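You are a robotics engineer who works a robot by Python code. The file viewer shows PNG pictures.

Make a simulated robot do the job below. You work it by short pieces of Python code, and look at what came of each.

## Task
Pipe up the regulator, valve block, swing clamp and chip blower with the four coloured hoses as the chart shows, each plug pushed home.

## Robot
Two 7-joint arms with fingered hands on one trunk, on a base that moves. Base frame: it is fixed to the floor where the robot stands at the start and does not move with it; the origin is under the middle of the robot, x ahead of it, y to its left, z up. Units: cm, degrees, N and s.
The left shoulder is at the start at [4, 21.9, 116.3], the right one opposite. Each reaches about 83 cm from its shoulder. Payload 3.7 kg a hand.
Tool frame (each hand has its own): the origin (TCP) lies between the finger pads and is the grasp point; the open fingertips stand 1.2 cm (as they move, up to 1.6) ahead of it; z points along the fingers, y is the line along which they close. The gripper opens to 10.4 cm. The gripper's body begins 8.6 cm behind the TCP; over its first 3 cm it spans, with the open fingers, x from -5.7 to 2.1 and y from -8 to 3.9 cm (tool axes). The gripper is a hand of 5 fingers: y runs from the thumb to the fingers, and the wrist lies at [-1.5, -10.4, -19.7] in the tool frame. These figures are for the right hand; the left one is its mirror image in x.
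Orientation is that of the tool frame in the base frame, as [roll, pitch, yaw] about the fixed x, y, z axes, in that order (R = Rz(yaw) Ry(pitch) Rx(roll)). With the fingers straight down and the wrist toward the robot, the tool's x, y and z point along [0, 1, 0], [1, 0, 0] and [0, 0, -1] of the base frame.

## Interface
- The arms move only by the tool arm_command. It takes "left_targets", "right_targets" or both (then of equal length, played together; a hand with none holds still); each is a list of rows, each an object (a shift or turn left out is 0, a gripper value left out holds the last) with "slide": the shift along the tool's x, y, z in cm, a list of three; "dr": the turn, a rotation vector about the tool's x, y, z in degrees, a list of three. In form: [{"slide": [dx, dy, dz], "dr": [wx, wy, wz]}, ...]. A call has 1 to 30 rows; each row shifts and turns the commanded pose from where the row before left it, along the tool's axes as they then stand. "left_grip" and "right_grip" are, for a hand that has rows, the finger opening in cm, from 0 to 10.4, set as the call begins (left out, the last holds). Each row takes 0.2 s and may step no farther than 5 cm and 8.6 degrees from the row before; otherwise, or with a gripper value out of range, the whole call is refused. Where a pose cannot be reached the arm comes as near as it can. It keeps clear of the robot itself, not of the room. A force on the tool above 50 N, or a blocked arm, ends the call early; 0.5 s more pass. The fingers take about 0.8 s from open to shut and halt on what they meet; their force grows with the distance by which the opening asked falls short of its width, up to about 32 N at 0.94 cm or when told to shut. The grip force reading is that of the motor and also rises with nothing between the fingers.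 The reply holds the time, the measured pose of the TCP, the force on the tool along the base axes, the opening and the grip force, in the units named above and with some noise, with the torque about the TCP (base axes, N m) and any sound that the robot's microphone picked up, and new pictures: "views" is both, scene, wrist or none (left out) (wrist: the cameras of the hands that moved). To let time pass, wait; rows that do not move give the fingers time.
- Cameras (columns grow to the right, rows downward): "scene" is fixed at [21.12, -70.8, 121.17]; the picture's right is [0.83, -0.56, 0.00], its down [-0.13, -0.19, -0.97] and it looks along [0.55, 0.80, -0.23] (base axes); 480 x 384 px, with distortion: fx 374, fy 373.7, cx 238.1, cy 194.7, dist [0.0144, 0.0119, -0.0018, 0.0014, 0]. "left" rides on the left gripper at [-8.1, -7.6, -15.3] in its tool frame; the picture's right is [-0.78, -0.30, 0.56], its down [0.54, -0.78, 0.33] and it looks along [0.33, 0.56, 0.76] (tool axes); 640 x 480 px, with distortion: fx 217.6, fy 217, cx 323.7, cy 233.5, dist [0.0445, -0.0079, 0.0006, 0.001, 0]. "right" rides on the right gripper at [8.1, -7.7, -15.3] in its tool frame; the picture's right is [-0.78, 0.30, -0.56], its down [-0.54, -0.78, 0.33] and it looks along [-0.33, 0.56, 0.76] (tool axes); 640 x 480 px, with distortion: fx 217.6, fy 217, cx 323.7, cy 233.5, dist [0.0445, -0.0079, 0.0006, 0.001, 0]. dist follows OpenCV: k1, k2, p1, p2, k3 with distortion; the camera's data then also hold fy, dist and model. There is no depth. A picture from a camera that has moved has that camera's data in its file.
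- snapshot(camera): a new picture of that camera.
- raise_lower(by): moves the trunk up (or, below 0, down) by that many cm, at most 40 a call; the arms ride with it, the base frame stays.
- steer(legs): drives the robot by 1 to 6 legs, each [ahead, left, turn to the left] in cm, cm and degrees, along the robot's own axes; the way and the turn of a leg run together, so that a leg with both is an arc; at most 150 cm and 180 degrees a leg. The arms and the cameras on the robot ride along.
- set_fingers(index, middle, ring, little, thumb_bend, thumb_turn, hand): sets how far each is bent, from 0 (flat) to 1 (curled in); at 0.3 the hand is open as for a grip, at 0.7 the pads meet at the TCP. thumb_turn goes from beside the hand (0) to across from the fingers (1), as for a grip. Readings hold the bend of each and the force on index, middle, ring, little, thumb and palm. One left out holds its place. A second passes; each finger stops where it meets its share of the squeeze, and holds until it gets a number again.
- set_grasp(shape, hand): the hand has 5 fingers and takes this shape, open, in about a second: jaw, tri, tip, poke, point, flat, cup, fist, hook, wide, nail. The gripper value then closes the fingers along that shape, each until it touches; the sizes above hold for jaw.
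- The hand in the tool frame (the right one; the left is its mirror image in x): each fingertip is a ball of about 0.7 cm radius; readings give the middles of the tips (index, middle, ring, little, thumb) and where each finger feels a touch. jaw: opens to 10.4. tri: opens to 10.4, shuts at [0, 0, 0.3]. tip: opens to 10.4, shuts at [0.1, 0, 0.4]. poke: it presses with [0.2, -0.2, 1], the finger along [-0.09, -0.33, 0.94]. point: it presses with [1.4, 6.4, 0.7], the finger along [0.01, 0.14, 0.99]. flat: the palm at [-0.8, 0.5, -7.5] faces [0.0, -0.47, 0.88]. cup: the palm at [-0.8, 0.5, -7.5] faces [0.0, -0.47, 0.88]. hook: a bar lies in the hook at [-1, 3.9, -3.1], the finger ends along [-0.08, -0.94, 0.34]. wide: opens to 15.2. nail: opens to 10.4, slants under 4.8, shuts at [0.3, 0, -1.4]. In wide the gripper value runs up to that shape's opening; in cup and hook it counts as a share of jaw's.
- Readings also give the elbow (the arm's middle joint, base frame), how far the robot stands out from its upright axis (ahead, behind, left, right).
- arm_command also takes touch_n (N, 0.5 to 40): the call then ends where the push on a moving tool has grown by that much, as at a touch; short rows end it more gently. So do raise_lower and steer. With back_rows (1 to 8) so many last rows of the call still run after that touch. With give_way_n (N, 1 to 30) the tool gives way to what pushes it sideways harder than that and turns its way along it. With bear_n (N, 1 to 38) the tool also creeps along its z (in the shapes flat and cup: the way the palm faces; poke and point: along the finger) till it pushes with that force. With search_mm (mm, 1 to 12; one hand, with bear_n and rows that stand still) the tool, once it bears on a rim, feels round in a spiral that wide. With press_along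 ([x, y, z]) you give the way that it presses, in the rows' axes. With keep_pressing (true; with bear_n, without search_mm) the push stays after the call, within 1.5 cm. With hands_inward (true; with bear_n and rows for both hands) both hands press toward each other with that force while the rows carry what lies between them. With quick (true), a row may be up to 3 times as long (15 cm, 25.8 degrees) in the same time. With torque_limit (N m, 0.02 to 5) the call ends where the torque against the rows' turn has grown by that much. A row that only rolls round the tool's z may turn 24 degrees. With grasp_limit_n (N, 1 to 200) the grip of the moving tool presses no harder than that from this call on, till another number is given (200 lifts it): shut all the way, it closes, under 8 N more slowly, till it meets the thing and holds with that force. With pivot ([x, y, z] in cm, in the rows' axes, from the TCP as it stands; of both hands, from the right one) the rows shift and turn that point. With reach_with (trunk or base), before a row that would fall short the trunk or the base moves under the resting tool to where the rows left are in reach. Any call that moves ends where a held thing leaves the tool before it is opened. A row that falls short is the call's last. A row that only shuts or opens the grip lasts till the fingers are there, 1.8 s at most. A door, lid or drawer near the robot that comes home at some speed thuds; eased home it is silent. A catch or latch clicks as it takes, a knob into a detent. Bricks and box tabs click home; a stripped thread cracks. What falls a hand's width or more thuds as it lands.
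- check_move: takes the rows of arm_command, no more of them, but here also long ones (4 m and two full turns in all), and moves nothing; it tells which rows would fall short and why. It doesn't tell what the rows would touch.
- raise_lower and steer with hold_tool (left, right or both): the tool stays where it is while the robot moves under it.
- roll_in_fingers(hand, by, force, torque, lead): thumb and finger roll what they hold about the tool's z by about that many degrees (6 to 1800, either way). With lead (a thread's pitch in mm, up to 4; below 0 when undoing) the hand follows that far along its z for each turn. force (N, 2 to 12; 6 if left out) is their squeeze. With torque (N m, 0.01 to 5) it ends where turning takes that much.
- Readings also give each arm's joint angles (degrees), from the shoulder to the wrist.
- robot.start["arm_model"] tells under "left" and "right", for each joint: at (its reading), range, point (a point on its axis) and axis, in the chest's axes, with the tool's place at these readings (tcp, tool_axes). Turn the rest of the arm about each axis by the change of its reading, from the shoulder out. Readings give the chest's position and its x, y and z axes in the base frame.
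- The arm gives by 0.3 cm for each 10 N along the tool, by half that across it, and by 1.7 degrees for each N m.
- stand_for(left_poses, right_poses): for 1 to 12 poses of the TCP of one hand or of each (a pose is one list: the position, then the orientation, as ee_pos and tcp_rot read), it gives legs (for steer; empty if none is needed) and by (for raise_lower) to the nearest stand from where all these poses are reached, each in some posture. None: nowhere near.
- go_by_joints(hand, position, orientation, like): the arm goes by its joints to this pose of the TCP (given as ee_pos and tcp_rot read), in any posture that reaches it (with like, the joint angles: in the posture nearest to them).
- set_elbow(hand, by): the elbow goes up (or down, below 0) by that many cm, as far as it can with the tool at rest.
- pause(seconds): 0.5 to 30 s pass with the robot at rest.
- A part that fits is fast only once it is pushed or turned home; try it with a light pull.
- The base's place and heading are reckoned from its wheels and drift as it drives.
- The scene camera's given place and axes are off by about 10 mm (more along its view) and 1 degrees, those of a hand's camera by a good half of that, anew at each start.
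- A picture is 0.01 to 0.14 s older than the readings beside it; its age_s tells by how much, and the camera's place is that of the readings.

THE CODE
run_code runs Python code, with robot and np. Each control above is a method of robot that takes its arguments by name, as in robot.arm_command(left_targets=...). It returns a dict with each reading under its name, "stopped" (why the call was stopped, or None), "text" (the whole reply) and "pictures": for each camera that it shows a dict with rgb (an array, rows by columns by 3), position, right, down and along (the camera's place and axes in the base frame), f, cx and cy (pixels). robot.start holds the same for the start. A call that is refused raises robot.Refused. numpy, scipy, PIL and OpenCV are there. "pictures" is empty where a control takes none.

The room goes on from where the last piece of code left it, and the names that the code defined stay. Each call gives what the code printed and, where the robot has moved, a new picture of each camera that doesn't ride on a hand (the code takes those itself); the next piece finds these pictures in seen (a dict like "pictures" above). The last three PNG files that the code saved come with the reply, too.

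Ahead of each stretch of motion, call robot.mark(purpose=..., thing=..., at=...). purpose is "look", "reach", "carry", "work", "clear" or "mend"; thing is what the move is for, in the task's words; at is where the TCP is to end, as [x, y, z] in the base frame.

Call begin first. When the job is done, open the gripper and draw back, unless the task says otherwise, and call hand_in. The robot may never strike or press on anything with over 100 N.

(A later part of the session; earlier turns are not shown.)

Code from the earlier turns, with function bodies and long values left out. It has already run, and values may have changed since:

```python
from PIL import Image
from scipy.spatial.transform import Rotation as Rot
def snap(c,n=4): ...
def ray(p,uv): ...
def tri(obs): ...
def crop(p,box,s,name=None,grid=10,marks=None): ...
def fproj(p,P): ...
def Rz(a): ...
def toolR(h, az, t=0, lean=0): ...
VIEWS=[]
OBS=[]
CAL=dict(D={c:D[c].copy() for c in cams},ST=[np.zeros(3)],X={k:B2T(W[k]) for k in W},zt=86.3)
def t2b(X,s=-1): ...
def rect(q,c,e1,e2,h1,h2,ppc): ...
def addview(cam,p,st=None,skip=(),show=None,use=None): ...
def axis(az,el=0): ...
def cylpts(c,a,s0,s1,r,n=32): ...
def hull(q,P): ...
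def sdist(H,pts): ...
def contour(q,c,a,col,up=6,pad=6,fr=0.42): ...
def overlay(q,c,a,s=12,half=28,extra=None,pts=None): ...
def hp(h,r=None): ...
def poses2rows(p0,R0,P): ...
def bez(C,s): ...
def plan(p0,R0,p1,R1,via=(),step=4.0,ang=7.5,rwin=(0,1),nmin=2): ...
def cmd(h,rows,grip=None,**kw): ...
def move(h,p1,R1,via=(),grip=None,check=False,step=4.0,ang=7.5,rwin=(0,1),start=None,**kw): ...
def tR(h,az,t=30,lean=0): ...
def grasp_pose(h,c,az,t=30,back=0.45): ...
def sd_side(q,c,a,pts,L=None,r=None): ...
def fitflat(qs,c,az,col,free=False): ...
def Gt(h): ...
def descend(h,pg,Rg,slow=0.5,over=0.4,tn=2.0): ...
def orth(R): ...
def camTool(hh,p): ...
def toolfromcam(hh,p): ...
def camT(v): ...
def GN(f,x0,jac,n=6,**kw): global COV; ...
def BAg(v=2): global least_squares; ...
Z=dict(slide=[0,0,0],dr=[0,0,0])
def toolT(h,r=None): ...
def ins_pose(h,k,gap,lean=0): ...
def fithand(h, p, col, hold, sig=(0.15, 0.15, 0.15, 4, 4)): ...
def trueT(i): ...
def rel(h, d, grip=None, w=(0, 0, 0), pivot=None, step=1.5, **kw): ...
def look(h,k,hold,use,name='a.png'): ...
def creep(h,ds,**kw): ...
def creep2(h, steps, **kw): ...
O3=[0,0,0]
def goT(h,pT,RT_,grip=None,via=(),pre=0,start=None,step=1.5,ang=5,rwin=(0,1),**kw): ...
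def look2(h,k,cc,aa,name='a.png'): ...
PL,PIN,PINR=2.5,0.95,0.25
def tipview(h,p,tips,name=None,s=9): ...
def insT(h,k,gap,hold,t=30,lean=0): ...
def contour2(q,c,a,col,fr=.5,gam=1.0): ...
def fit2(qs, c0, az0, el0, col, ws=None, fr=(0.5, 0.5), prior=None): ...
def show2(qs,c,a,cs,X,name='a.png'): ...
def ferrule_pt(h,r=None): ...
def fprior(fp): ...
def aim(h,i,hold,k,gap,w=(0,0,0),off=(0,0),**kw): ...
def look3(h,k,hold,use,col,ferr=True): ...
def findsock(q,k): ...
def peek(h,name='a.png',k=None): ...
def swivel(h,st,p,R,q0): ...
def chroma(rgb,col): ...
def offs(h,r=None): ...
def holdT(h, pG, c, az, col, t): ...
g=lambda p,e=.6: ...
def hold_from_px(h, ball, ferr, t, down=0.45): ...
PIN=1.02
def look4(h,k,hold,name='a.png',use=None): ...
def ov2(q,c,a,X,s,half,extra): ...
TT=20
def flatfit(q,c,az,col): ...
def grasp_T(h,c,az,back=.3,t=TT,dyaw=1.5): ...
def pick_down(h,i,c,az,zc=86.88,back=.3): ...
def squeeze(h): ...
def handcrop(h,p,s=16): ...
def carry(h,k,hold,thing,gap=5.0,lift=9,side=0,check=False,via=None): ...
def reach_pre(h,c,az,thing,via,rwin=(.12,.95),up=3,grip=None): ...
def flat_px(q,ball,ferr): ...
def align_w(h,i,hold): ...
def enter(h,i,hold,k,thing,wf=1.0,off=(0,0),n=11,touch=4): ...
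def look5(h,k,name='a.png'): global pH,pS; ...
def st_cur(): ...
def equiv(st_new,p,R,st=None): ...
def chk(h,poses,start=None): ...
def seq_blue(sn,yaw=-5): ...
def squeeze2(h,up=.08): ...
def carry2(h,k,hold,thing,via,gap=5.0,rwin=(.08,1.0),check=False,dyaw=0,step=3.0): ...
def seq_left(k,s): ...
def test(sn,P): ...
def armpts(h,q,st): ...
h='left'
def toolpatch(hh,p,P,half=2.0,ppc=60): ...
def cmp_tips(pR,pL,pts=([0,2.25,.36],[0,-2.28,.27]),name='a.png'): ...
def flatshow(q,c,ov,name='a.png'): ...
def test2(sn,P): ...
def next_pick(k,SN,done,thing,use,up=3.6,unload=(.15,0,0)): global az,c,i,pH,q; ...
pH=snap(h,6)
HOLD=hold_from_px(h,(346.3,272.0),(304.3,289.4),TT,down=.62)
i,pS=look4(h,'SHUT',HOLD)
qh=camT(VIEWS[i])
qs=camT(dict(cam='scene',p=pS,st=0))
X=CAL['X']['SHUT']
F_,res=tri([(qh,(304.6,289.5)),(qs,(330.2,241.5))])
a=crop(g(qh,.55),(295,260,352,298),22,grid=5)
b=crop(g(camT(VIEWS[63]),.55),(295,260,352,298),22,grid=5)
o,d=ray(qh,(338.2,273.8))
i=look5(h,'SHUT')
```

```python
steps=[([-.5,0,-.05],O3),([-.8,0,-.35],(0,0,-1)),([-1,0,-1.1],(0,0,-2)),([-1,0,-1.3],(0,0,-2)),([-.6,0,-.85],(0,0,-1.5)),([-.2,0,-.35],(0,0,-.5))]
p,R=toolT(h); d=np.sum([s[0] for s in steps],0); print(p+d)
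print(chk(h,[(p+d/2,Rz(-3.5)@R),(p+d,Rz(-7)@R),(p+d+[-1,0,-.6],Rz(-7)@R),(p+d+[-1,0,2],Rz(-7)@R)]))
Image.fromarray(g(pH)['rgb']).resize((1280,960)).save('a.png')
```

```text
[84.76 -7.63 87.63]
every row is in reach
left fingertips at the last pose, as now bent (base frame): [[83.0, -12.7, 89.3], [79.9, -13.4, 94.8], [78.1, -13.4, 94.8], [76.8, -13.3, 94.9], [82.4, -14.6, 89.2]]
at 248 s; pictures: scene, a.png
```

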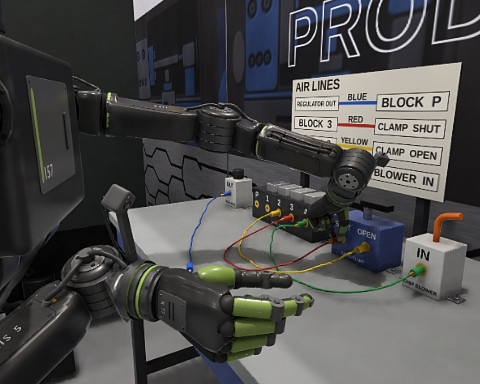

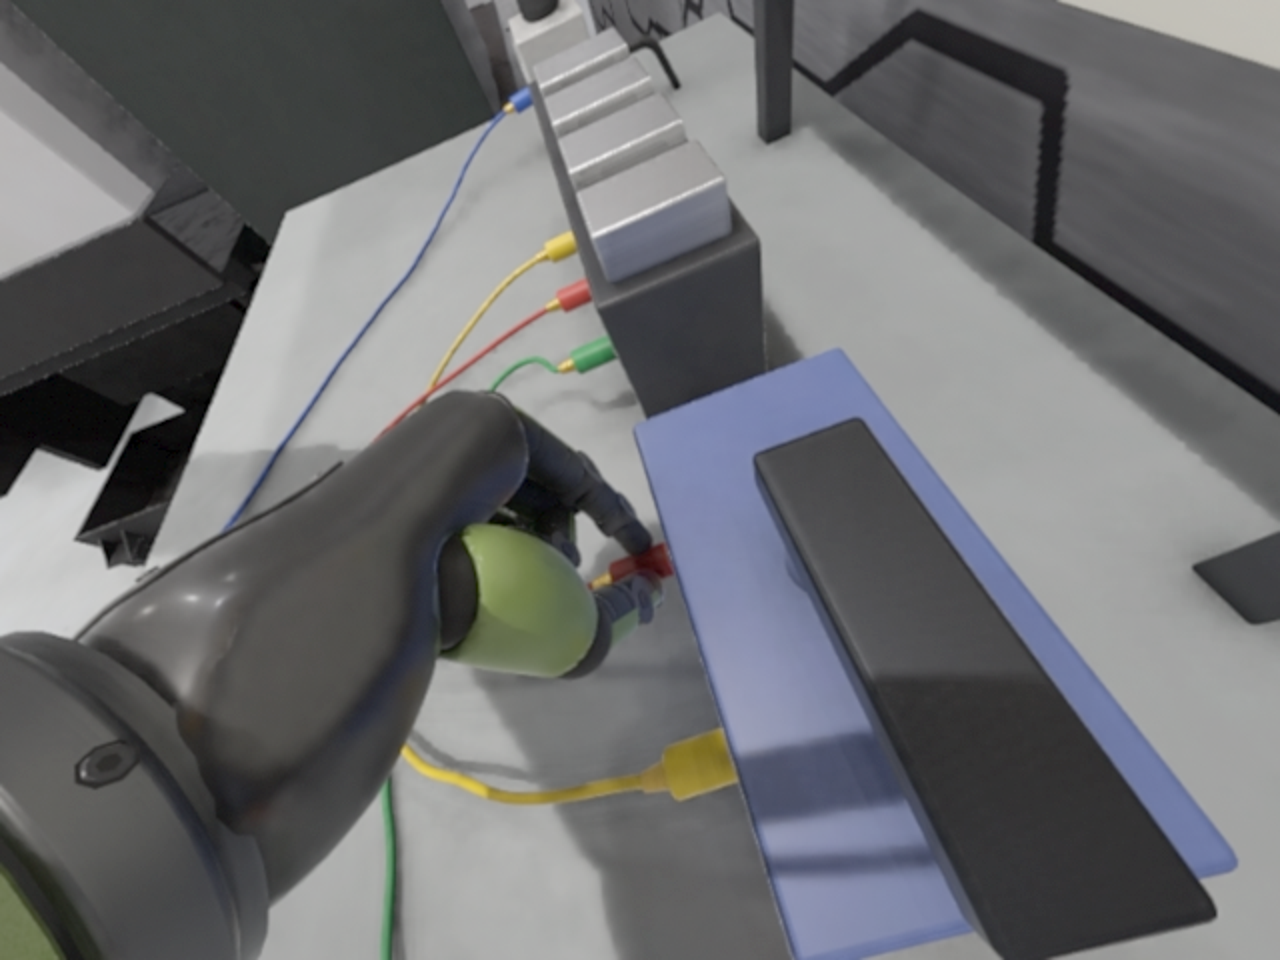

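```python
robot.mark(purpose='mend',thing='set the red plug down to grip it anew',at=[float(v) for v in t2b(p+d)])
r=creep2(h,steps,grasp_limit_n=6); offs(h)
pH=snap(h,6); i,im=addview(h,pH,use=[]); Image.fromarray(crop(g(pH),(270,240,380,320),10,grid=5)).save('a.png')
```

```text
t 250.0 stop stopped in row 6 (left hand): the held thing left the tool; the commanded pose is now the measured one pos [84.32, -13.69, 88.5] rot [179.6, 20.1, 174.3] F [-0.1, 0.4, -0.5] w 0.0 gf 0.1 
  q [80.4, 13.0, -102.8, 58.8, 59.1, -101.2, 164.5] elb [64.64, 2.6, 115.39] ff [0.0, 0.0, 0.0, 0.0, 0.0, 0.1] tips [-0.08, 0.43, 0.4] [0.01, -0.66, 0.42]
  > left joints allow a turn about the tool's z of: [360.0, -20.0]
  > stopped in row 6 (left hand): the held thing left the tool; the commanded pose is now the measured one
  F table [-0.13  0.39 -0.5 ] tq [-0.01 -0.01  0.04] tcp [85.5  -7.62 88.5 ]
Traceback (most recent call last):
  File "code159", line 2, in <module>
    r=creep2(h,steps,grasp_limit_n=6); offs(h)
                                       ~~~~^^^
  File "code58", line 4, in offs
    print('  tips(table)',p+T[0],p+T[1],'contact-tip',[None if r[h+'_touch'][j] is None else R@np.array(r[h+'_touch'][j])-t for j,t in zip((0,4),T)])
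                                                               ~^^^^^^^^^^^^
KeyError: 'left_touch'
at 250 s; pictures: scene
```

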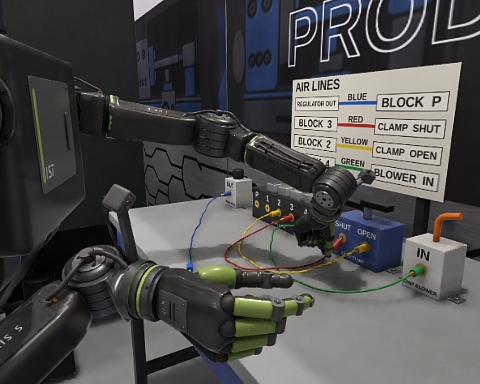

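```python
pH=snap(h,6); pS=snap('scene',16); i,im=addview(h,pH,use=[]); X=CAL['X']['SHUT']; D=(0,1,2,2.5,3,3.5,4)
q=g(camT(VIEWS[i]),.6); qs=g(camT(dict(cam='scene',p=pS,st=0)),.6)
Image.fromarray(crop(q,(290,205,420,305),10,grid=5,marks=[fproj(q,X+[-d,0,0])[0] for d in D])).save('a.png')
Image.fromarray(crop(qs,(305,222,375,268),20,grid=5,marks=[fproj(qs,Y+[-d,0,0])[0] for d in D for Y in (X,CAL['X']['OPEN'])])).save('b.png')
```

```text
left 66 {}
at 251 s; pictures: a.png, b.png
```

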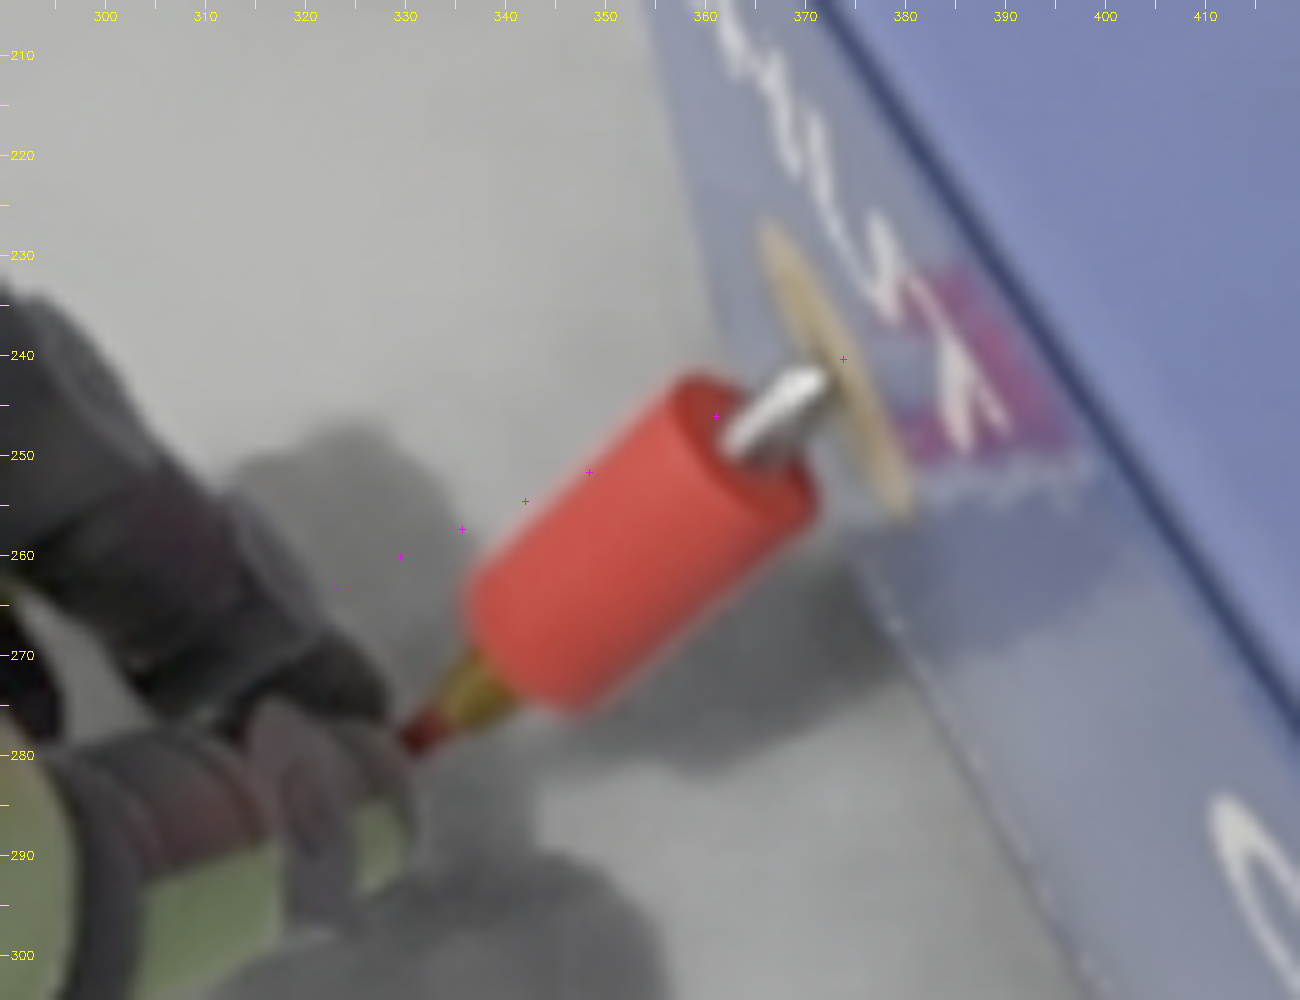

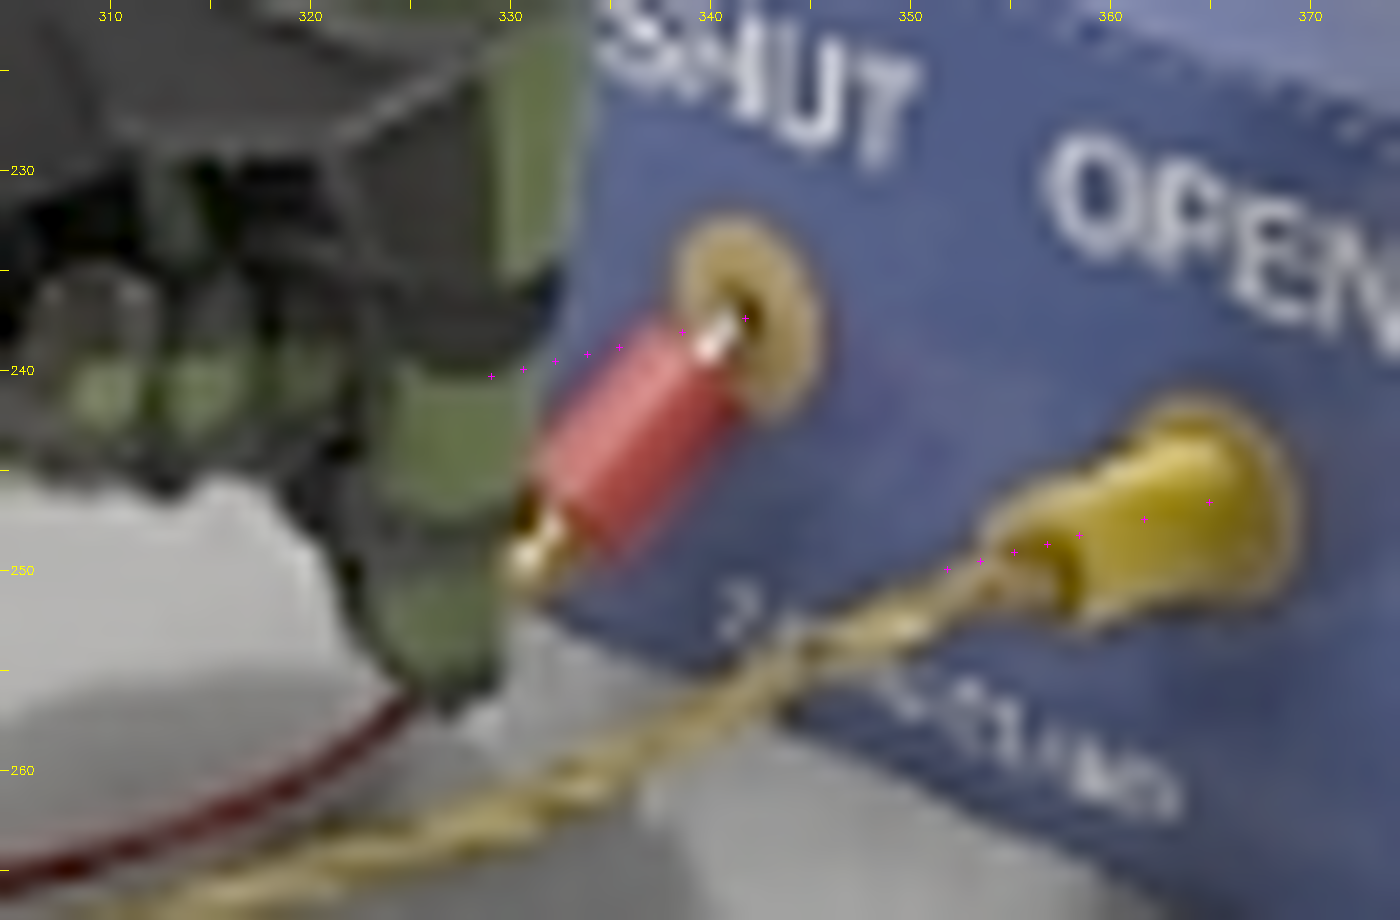

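```python
qh=camT(VIEWS[i]); qs=camT(dict(cam='scene',p=pS,st=0))
Fe,r1=tri([(qh,(336.8,273.8)),(qs,(331.4,248.6))]); Ba,r2=tri([(qh,(370.5,243.3)),(qs,(340.7,238.0))])
a=Ba-Fe; print(Fe-X,r1,Ba-X,r2,np.linalg.norm(a)); a/=np.linalg.norm(a); cc=(Ba-a*(PL/2+PIN-PINR)+Fe+a*1.75)/2
print(cc,a,np.degrees(np.arcsin(a[2])),np.degrees(np.arctan2(a[1],a[0])),trueT(i)[0],toolT(h)[0])
Image.fromarray(np.hstack([ov2(g(qh),cc,a,X,12,35,[]),ov2(g(qs),cc,a,X,30,14,[])])).save('a.png')
```

```text
[-3.5  -0.36 -2.01] [array([0.2, 0.1]), array([-0.1, -0. ])] [-0.32 -0.03 -0.09] [array([-0.4, -0.2]), array([0.1, 0.1])] 3.7289185551559223
[88.5  -7.8  89.71] [0.85 0.09 0.51] 30.89452046911626 5.962859705766427 [85.41 -7.66 88.54] [85.5  -7.62 88.5 ]
at 251 s; pictures: a.png
```

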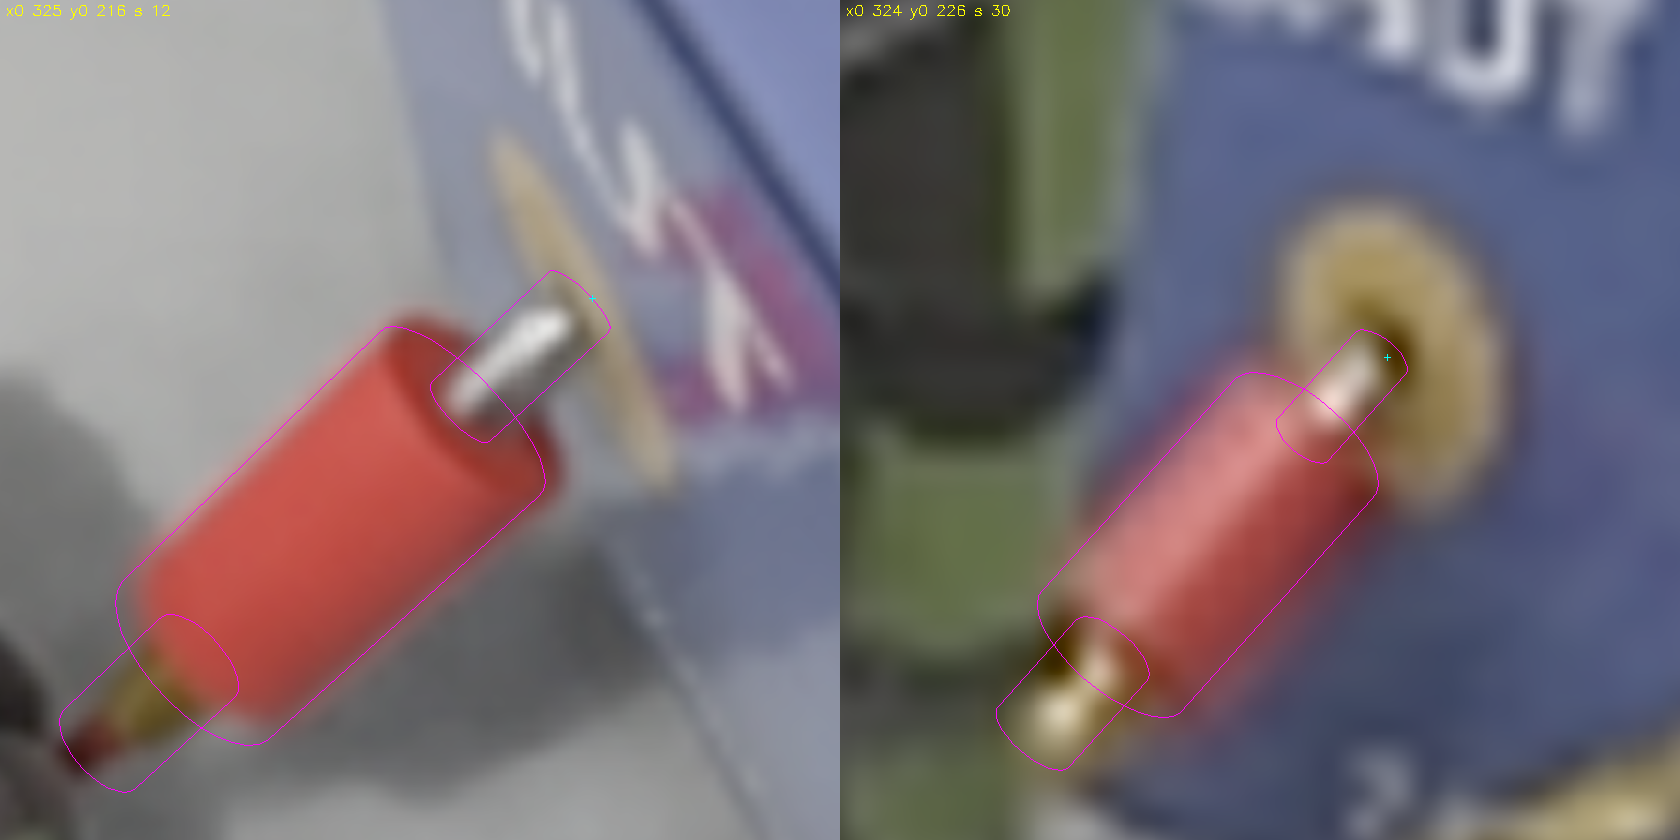

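```python
robot.mark(purpose='mend',thing='pinch the red plug anew where it leans in clamp SHUT',at=[float(v) for v in t2b(cc+[-.5,0,.3])])
r=cmd(h,[Z],grip=3.0)
def look6():
    global pH,pS,i,qh,qs
    pH=snap(h,6); pS=snap('scene',16); i,im=addview(h,pH,use=[]); qh=camT(VIEWS[i]); qs=camT(dict(cam='scene',p=pS,st=0))
    Image.fromarray(np.hstack([ov2(g(qh),cc,a,X,12,35,[]),ov2(g(qs),cc,a,X,30,14,[])])).save('a.png'); print(trueT(i)[0],toolT(h)[0])
cc=cc+.15*a; look6()
```

```text
t 252.2 stop None pos [84.31, -13.69, 88.5] rot [179.6, 20.1, 174.2] F [0.4, 0.6, 0.8] w 2.86 gf 0.1 
  q [80.4, 13.0, -102.8, 58.8, 59.1, -101.2, 164.5] elb [64.64, 2.6, 115.39] ff [0.0, 0.1, 0.0, 0.1, 0.1, 0.0] tips [0.07, 2.16, 0.36] [0.06, -2.24, 0.29]
  > left_mean force: [-0.31, -0.04, -0.07]
  > right_mean force: [0.07, -0.13, 0.09]
  > left joints allow a turn about the tool's z of: [360.0, -20.0]
left 67 {}
[85.42 -7.67 88.54] [85.49 -7.62 88.5 ]
at 252 s; pictures: scene, a.png
```

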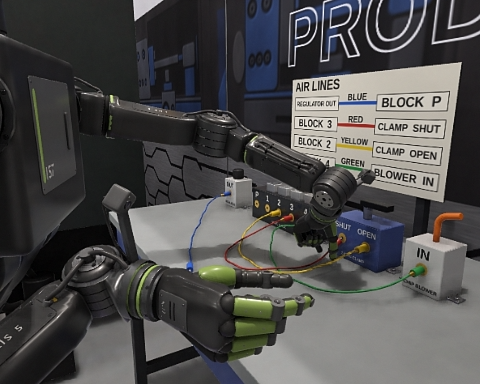

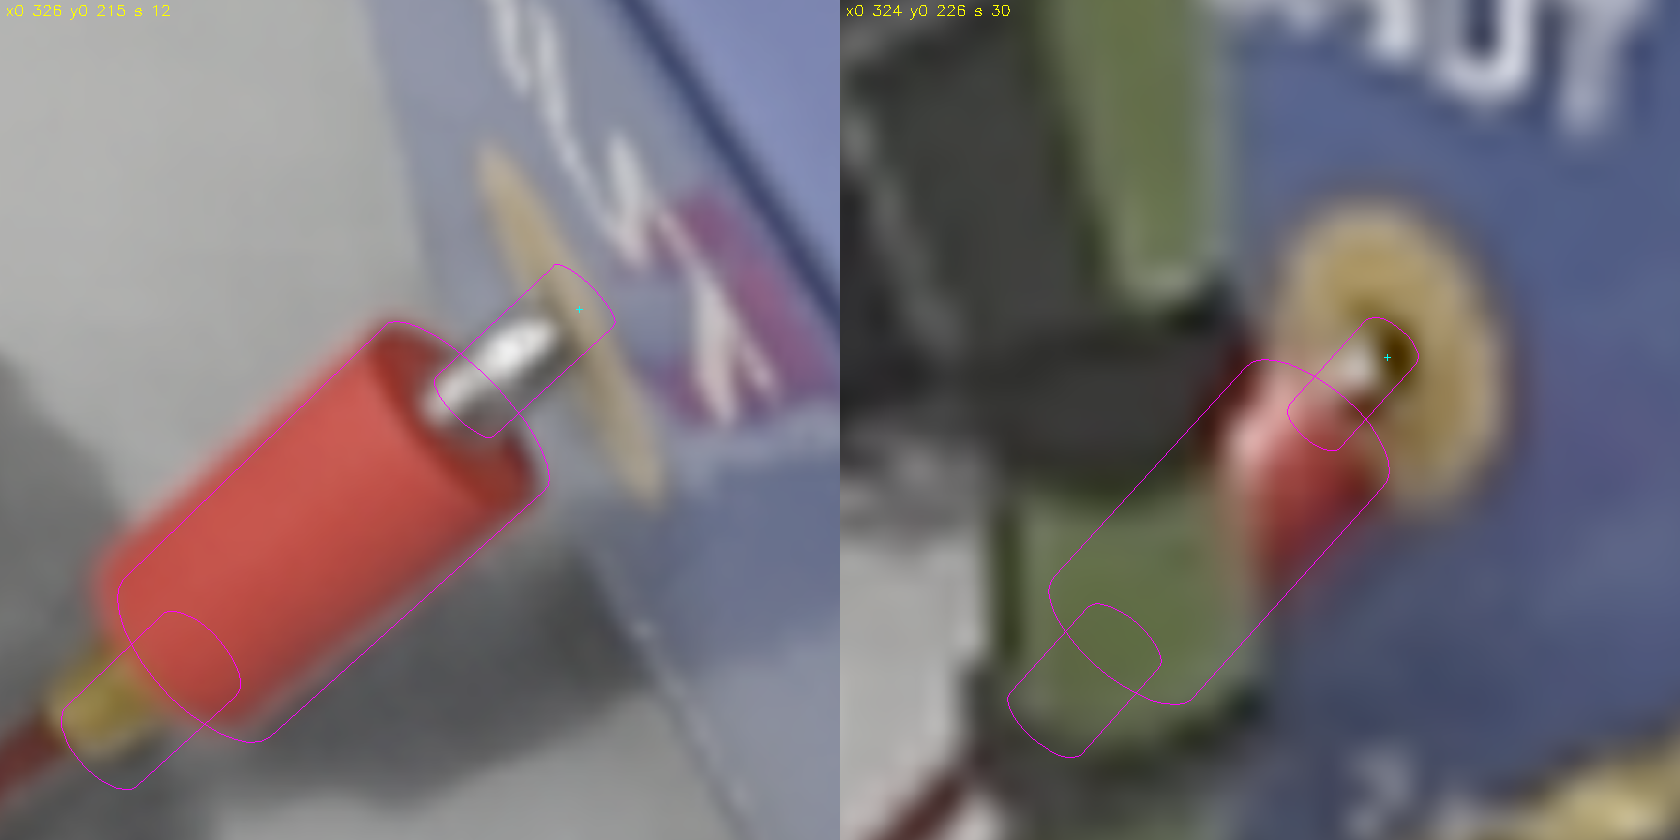

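```python
Ba=X+[-.2,-.02,-.05]; o,d=ray(qh,(370.5,243.0)); Ba=o+d*((Ba-o)@d)
o,d=ray(qh,(334.0,273.0))
for L in (3.75,3.85,3.95):
    b=(o-Ba)@d; t=-b+np.sqrt(b*b-((o-Ba)@(o-Ba)-L*L)); Fe=o+t*d; a=(Ba-Fe)/L; print(L,Ba-X,Fe-X,np.degrees(np.arcsin(a[2])),np.degrees(np.arctan2(a[1],a[0])))
c_,az_,el_,cs=fit2([qh],Ba-a*2.02,3,26,'r',fr=(.5,),prior=lambda x:(x[:3]+2.02*axis(x[3],x[4])-Ba)/.03); print(c_,az_,el_)
cc,a=c_,axis(az_,el_)
Image.fromarray(np.hstack([ov2(g(qh),cc,a,X,12,35,[]),ov2(g(qs),cc,a,X,30,14,[])])).save('a.png')
```

```text
3.75 [-0.29 -0.05 -0.08] [-3.67 -0.33 -1.68] 25.252684525317502 4.773589172041848
3.85 [-0.29 -0.05 -0.08] [-3.68 -0.24 -1.88] 27.969382057766623 3.262045231741995
3.95 [-0.29 -0.05 -0.08] [-3.7  -0.16 -2.07] 30.30412958560702 1.8929807473988431
[88.45 -7.81 89.96] 5.591257886482764 23.239654118140773
at 252 s; pictures: a.png
```

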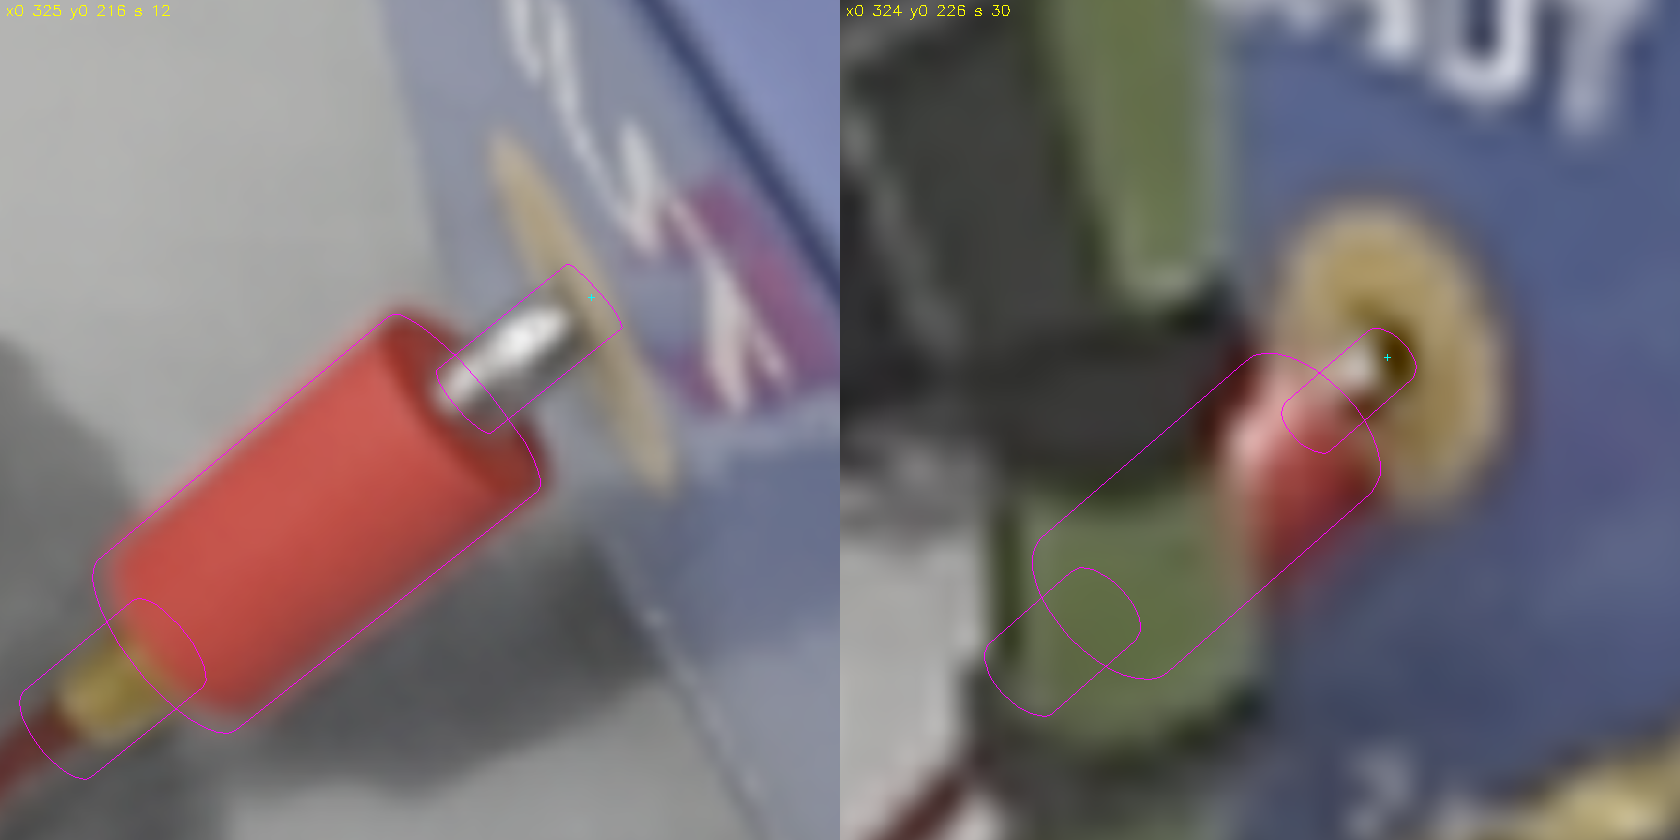

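```python
cc=np.array([88.52,-7.77,89.9]); azp,elp=4,26; a=axis(azp,elp)
Rg=toolR(h,azp-1,TT+elp); tipm=np.array([-.08,-.07,.38]); pg=cc-.4*a-Rg@tipm
p,R=trueT(i); rows=poses2rows(p,R,plan(p,R,pg,Rg,via=[(p+pg)/2+[-.3,0,.3]],step=.8,ang=5))
tx=robot.check_move(left_targets=rows)['text']; print(pg,len(rows),tx[:300])
if tx.startswith('every'):
    r=cmd(h,rows); look6()
```

```text
[87.83 -7.74 89.93] 8 every row is in reach
left fingertips at the last pose, as now bent (base frame): [[87.1, -11.8, 89.7], [82.8, -14.3, 92.6], [81.1, -14.5, 92.0], [79.8, -14.6, 91.7], [86.9, -16.3, 89.7]]
t 254.1 stop None pos [86.74, -13.82, 90.03] rot [-179.7, 46.2, 178.9] F [1.2, -0.8, -0.3] w 2.86 gf 0.0 
  q [61.8, 12.6, -76.5, 64.0, 11.7, -110.1, 172.6] elb [61.71, 3.52, 106.52] ff [0.0, 0.1, 0.0, 0.0, 0.1, 0.0] tips [0.07, 2.16, 0.36] [0.06, -2.24, 0.29]
  > left joints allow a turn about the tool's z of: [190.0, -50.0]
left 68 {}
[87.95 -7.76 89.89] [87.92 -7.57 90.03]
at 254 s; pictures: scene, a.png
```

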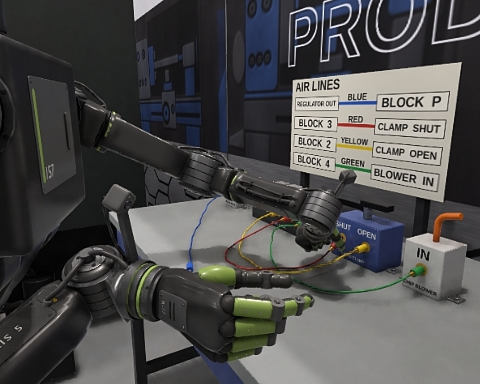

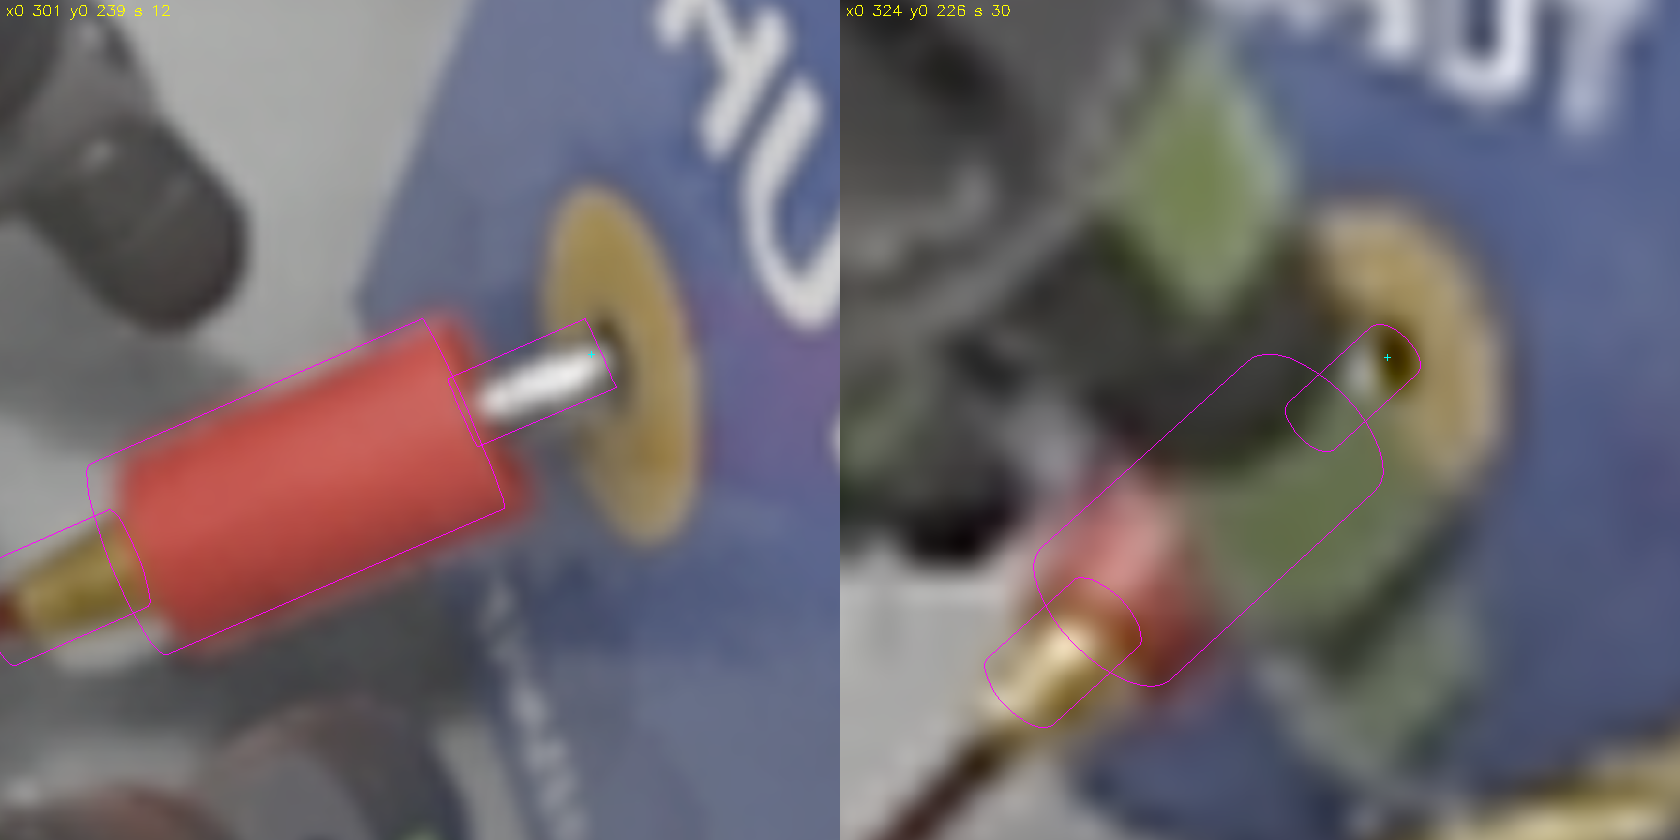

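```python
print(hold_from_px(h,(348.8,269.7),(306.8,287.2),TT,down=.38))
r=cmd(h,[{'slide':[-.1,.1,.1],'dr':[0,0,0]},Z,Z,Z,Z,Z],grip=0.2,grasp_limit_n=6)
if 'left_touch' in r: offs(h)
look6(); Image.fromarray(handcrop(h,pH)).save('b.png')
```

```text
ball-ferrule 3.77
{'c': array([-0.41, -0.03,  0.55]), 'a': array([-0.94, -0.  ,  0.34])}
t 255.8 stop None pos [86.76, -13.82, 89.85] rot [-179.7, 46.2, 178.9] F [0.6, -1.1, 0.1] w 1.16 gf 6.1 
  q [61.8, 12.8, -76.6, 64.1, 11.8, -109.9, 172.6] elb [61.89, 3.51, 106.48] ff [5.7, 0.0, 0.0, 0.1, 5.9, 0.1] tips [-0.11, 1.33, 0.41] [-0.05, -1.15, 0.3]
  > left_mean force: [-0.03, -0.07, -0.1]
  > left_touch: [[-0.07, 0.85, 0.38], -, -, -, [-0.01, -0.57, 0.39]]
  > right_mean force: [-0.08, -0.05, -0.11]
  > left joints allow a turn about the tool's z of: [190.0, -50.0]
  tips(table) [88.25 -6.22 89.64] [88.25 -8.71 89.68] contact-tip [array([-0.03, -0.48, -0.01]), array([ 0.01,  0.58, -0.09])]
left 69 {}
[87.9  -7.6  89.96] [87.94 -7.57 89.85]
at 256 s; pictures: scene, a.png, b.png
```

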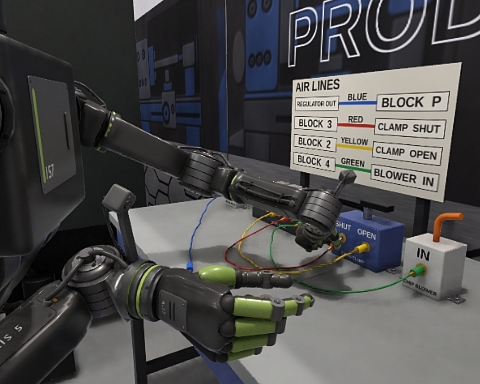

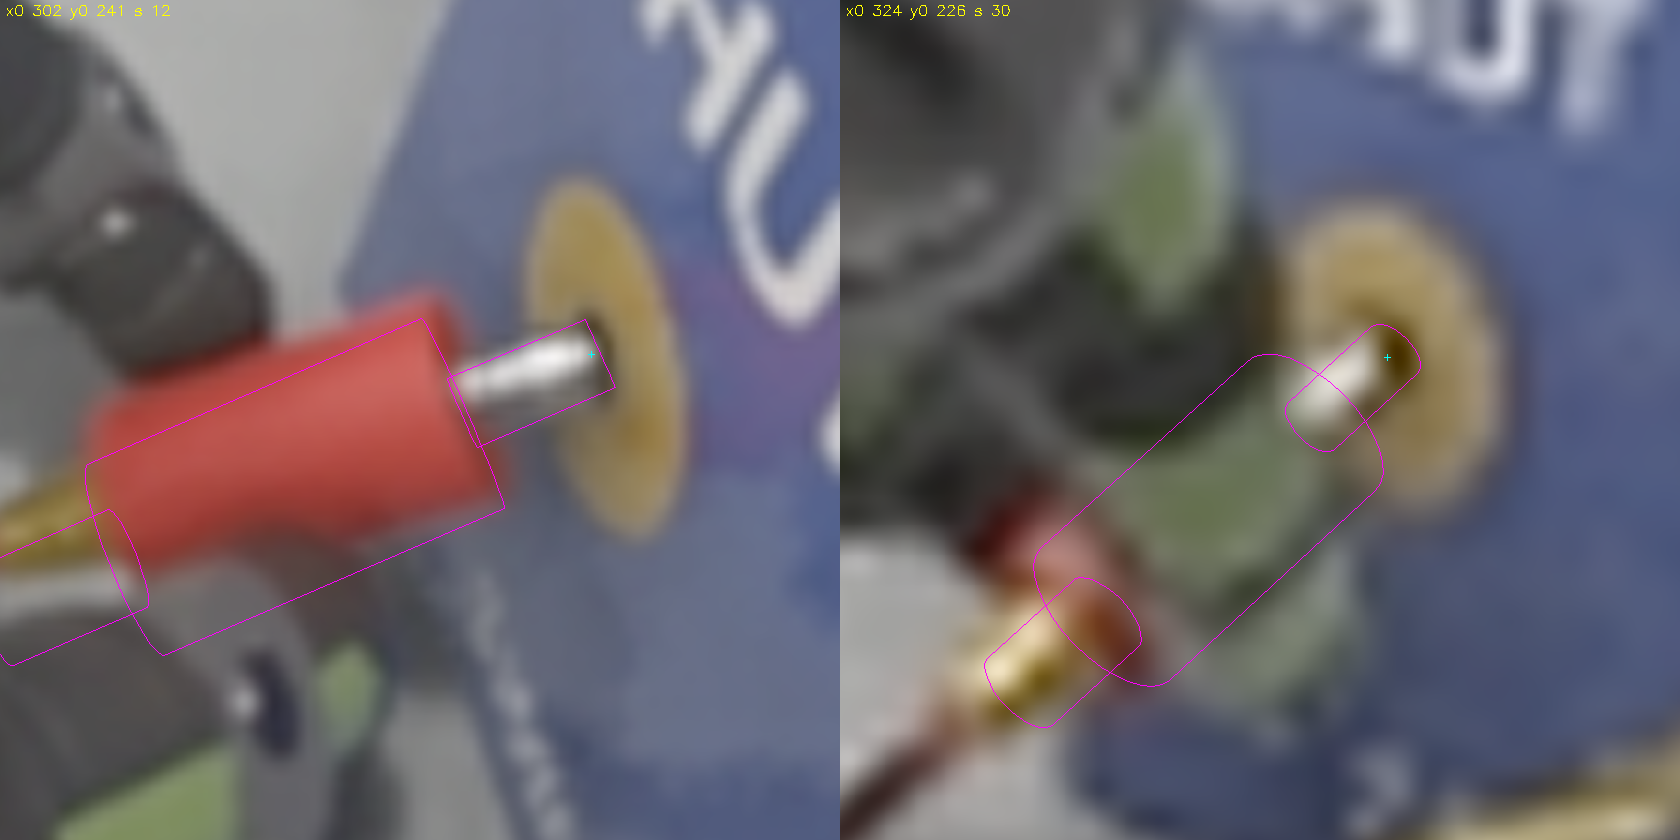

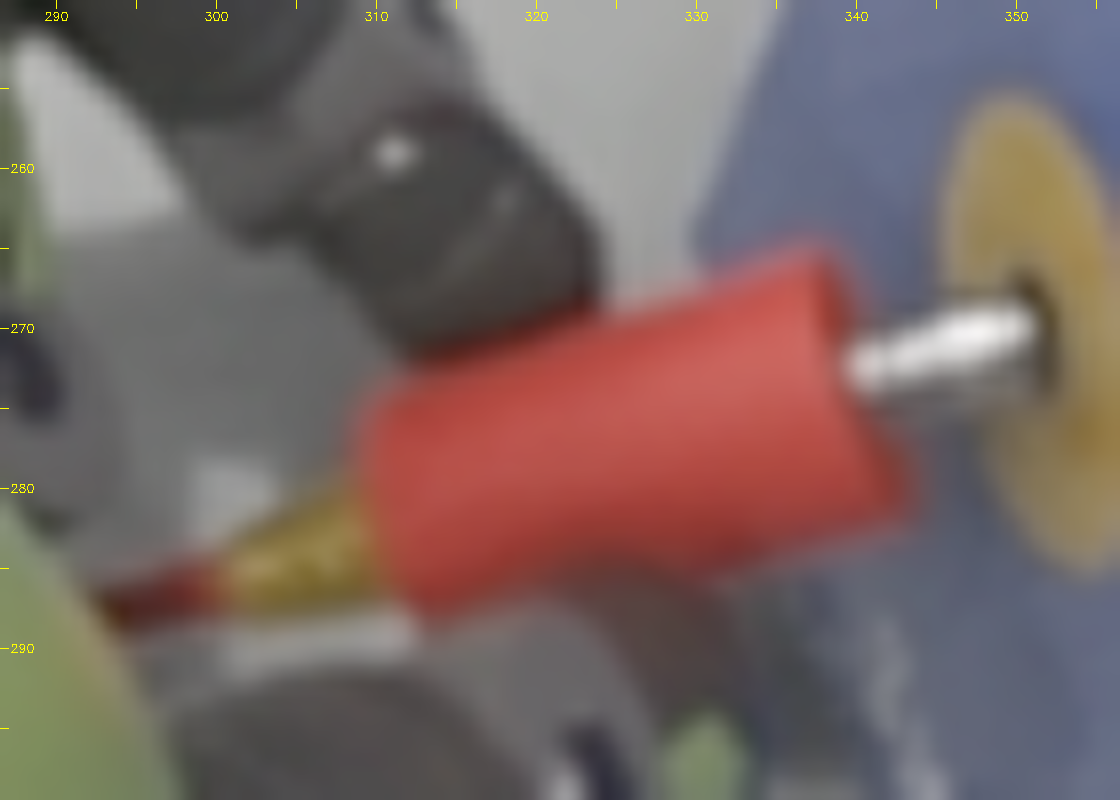

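```python
i,im=addview(h,pH,use=[]); OBS.append((i,'SHUT',np.array([351.9,270.3]),.4)); BAg(0); qh=camT(VIEWS[i])
Fe,r1=tri([(qh,(305.4,284.0)),(qs,(329.6,247.6))]); Ba,r2=tri([(qh,(349.2,271.0)),(qs,(340.7,237.8))])
a=Ba-Fe; print(Fe-X,r1,Ba-X,r2,np.linalg.norm(a)); a/=np.linalg.norm(a); cc=Fe+a*1.78
p,R=trueT(i); HOLD=dict(c=R.T@(cc-p),a=R.T@a); print(np.degrees(np.arcsin(a[2])),np.degrees(np.arctan2(a[1],a[0])),HOLD,p)
pT,RT_=insT(h,'SHUT',.8,HOLD,t=TT); print(pT,Rot.from_matrix(RT_).as_euler('xyz',degrees=True))
tip=HOLD['c']+(PL/2+PIN)*HOLD['a']; t0_=p+R@tip; t1_=X+[-.8,0,0]; wv=Rot.from_matrix(R.T@RT_).as_rotvec(); P=[]
for s,b in zip([.03,.14,.32,.5,.68,.86,.97,1],[.4,.8,1,1,1,1,1,1]):
    Rk=R@Rot.from_rotvec(wv*s).as_matrix(); P.append((t0_+(t1_-t0_)*b-Rk@tip,Rk))
rows=poses2rows(p,R,P); tx=robot.check_move(left_targets=rows)['text']; print(tx[:300])
```

```text
left 69 {}
[-3.54  0.28 -1.95] [array([0.7, 0.6]), array([-0.3, -0.1])] [-0.24  0.04 -0.07] [array([-0.4, -0.3]), array([0.2, 0. ])] 3.8100928268537375
29.62417411944143 -4.214682135224666 {'c': array([-0.35,  0.1 ,  0.64]), 'a': array([-0.95, -0.11,  0.28])} [87.82 -7.56 89.95]
[86.95 -7.75 91.35] [ 179.8    16.46 -173.73]
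every row is in reach
left fingertips at the last pose, as now bent (base frame): [[86.2, -12.7, 91.0], [83.8, -14.5, 96.2], [81.9, -14.8, 96.5], [80.7, -14.9, 96.8], [86.2, -15.2, 91.1]]
at 256 s; pictures: scene
```

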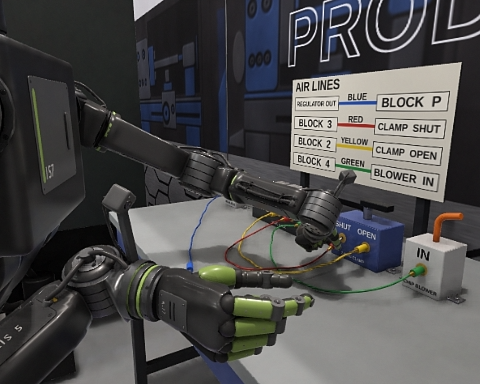

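```python
robot.mark(purpose='carry',thing='red hose plug to clamp SHUT',at=[float(v) for v in t2b(pT)])
r=cmd(h,rows,grasp_limit_n=18); offs(h)
i,pS=look4(h,'SHUT',HOLD); Image.fromarray(handcrop(h,VIEWS[i]['p'])).save('b.png')
```

```text
t 257.9 stop None pos [85.96, -13.88, 91.33] rot [179.9, 16.2, -177.9] F [-0.4, 0.1, 0.0] w 0.94 gf 18.0 
  q [70.2, 5.8, -65.9, 42.9, 28.0, -113.7, 148.2] elb [62.04, -0.66, 110.94] ff [17.4, 0.0, 0.0, 0.0, 17.4, 0.1] tips [-0.44, 1.17, 0.42] [-0.23, -1.0, 0.31]
  > left_touch: [[-0.31, 0.91, 0.44], -, -, -, [-0.16, -0.57, 0.41]]
  > left joints allow a turn about the tool's z of: [160.0, -20.0]
  tips(table) [87.52 -6.45 91.05] [87.53 -8.63 91.09] contact-tip [array([-0.09, -0.27, -0.06]), array([-0.09,  0.42, -0.11])]
left 70 {}
tcp [87.12 -7.73 91.44] [87.11 -7.67 91.33] tip-socket [-0.64  0.02  0.08] axis [ 1.  0. -0.]
at 258 s; pictures: scene, a.png, b.png
```

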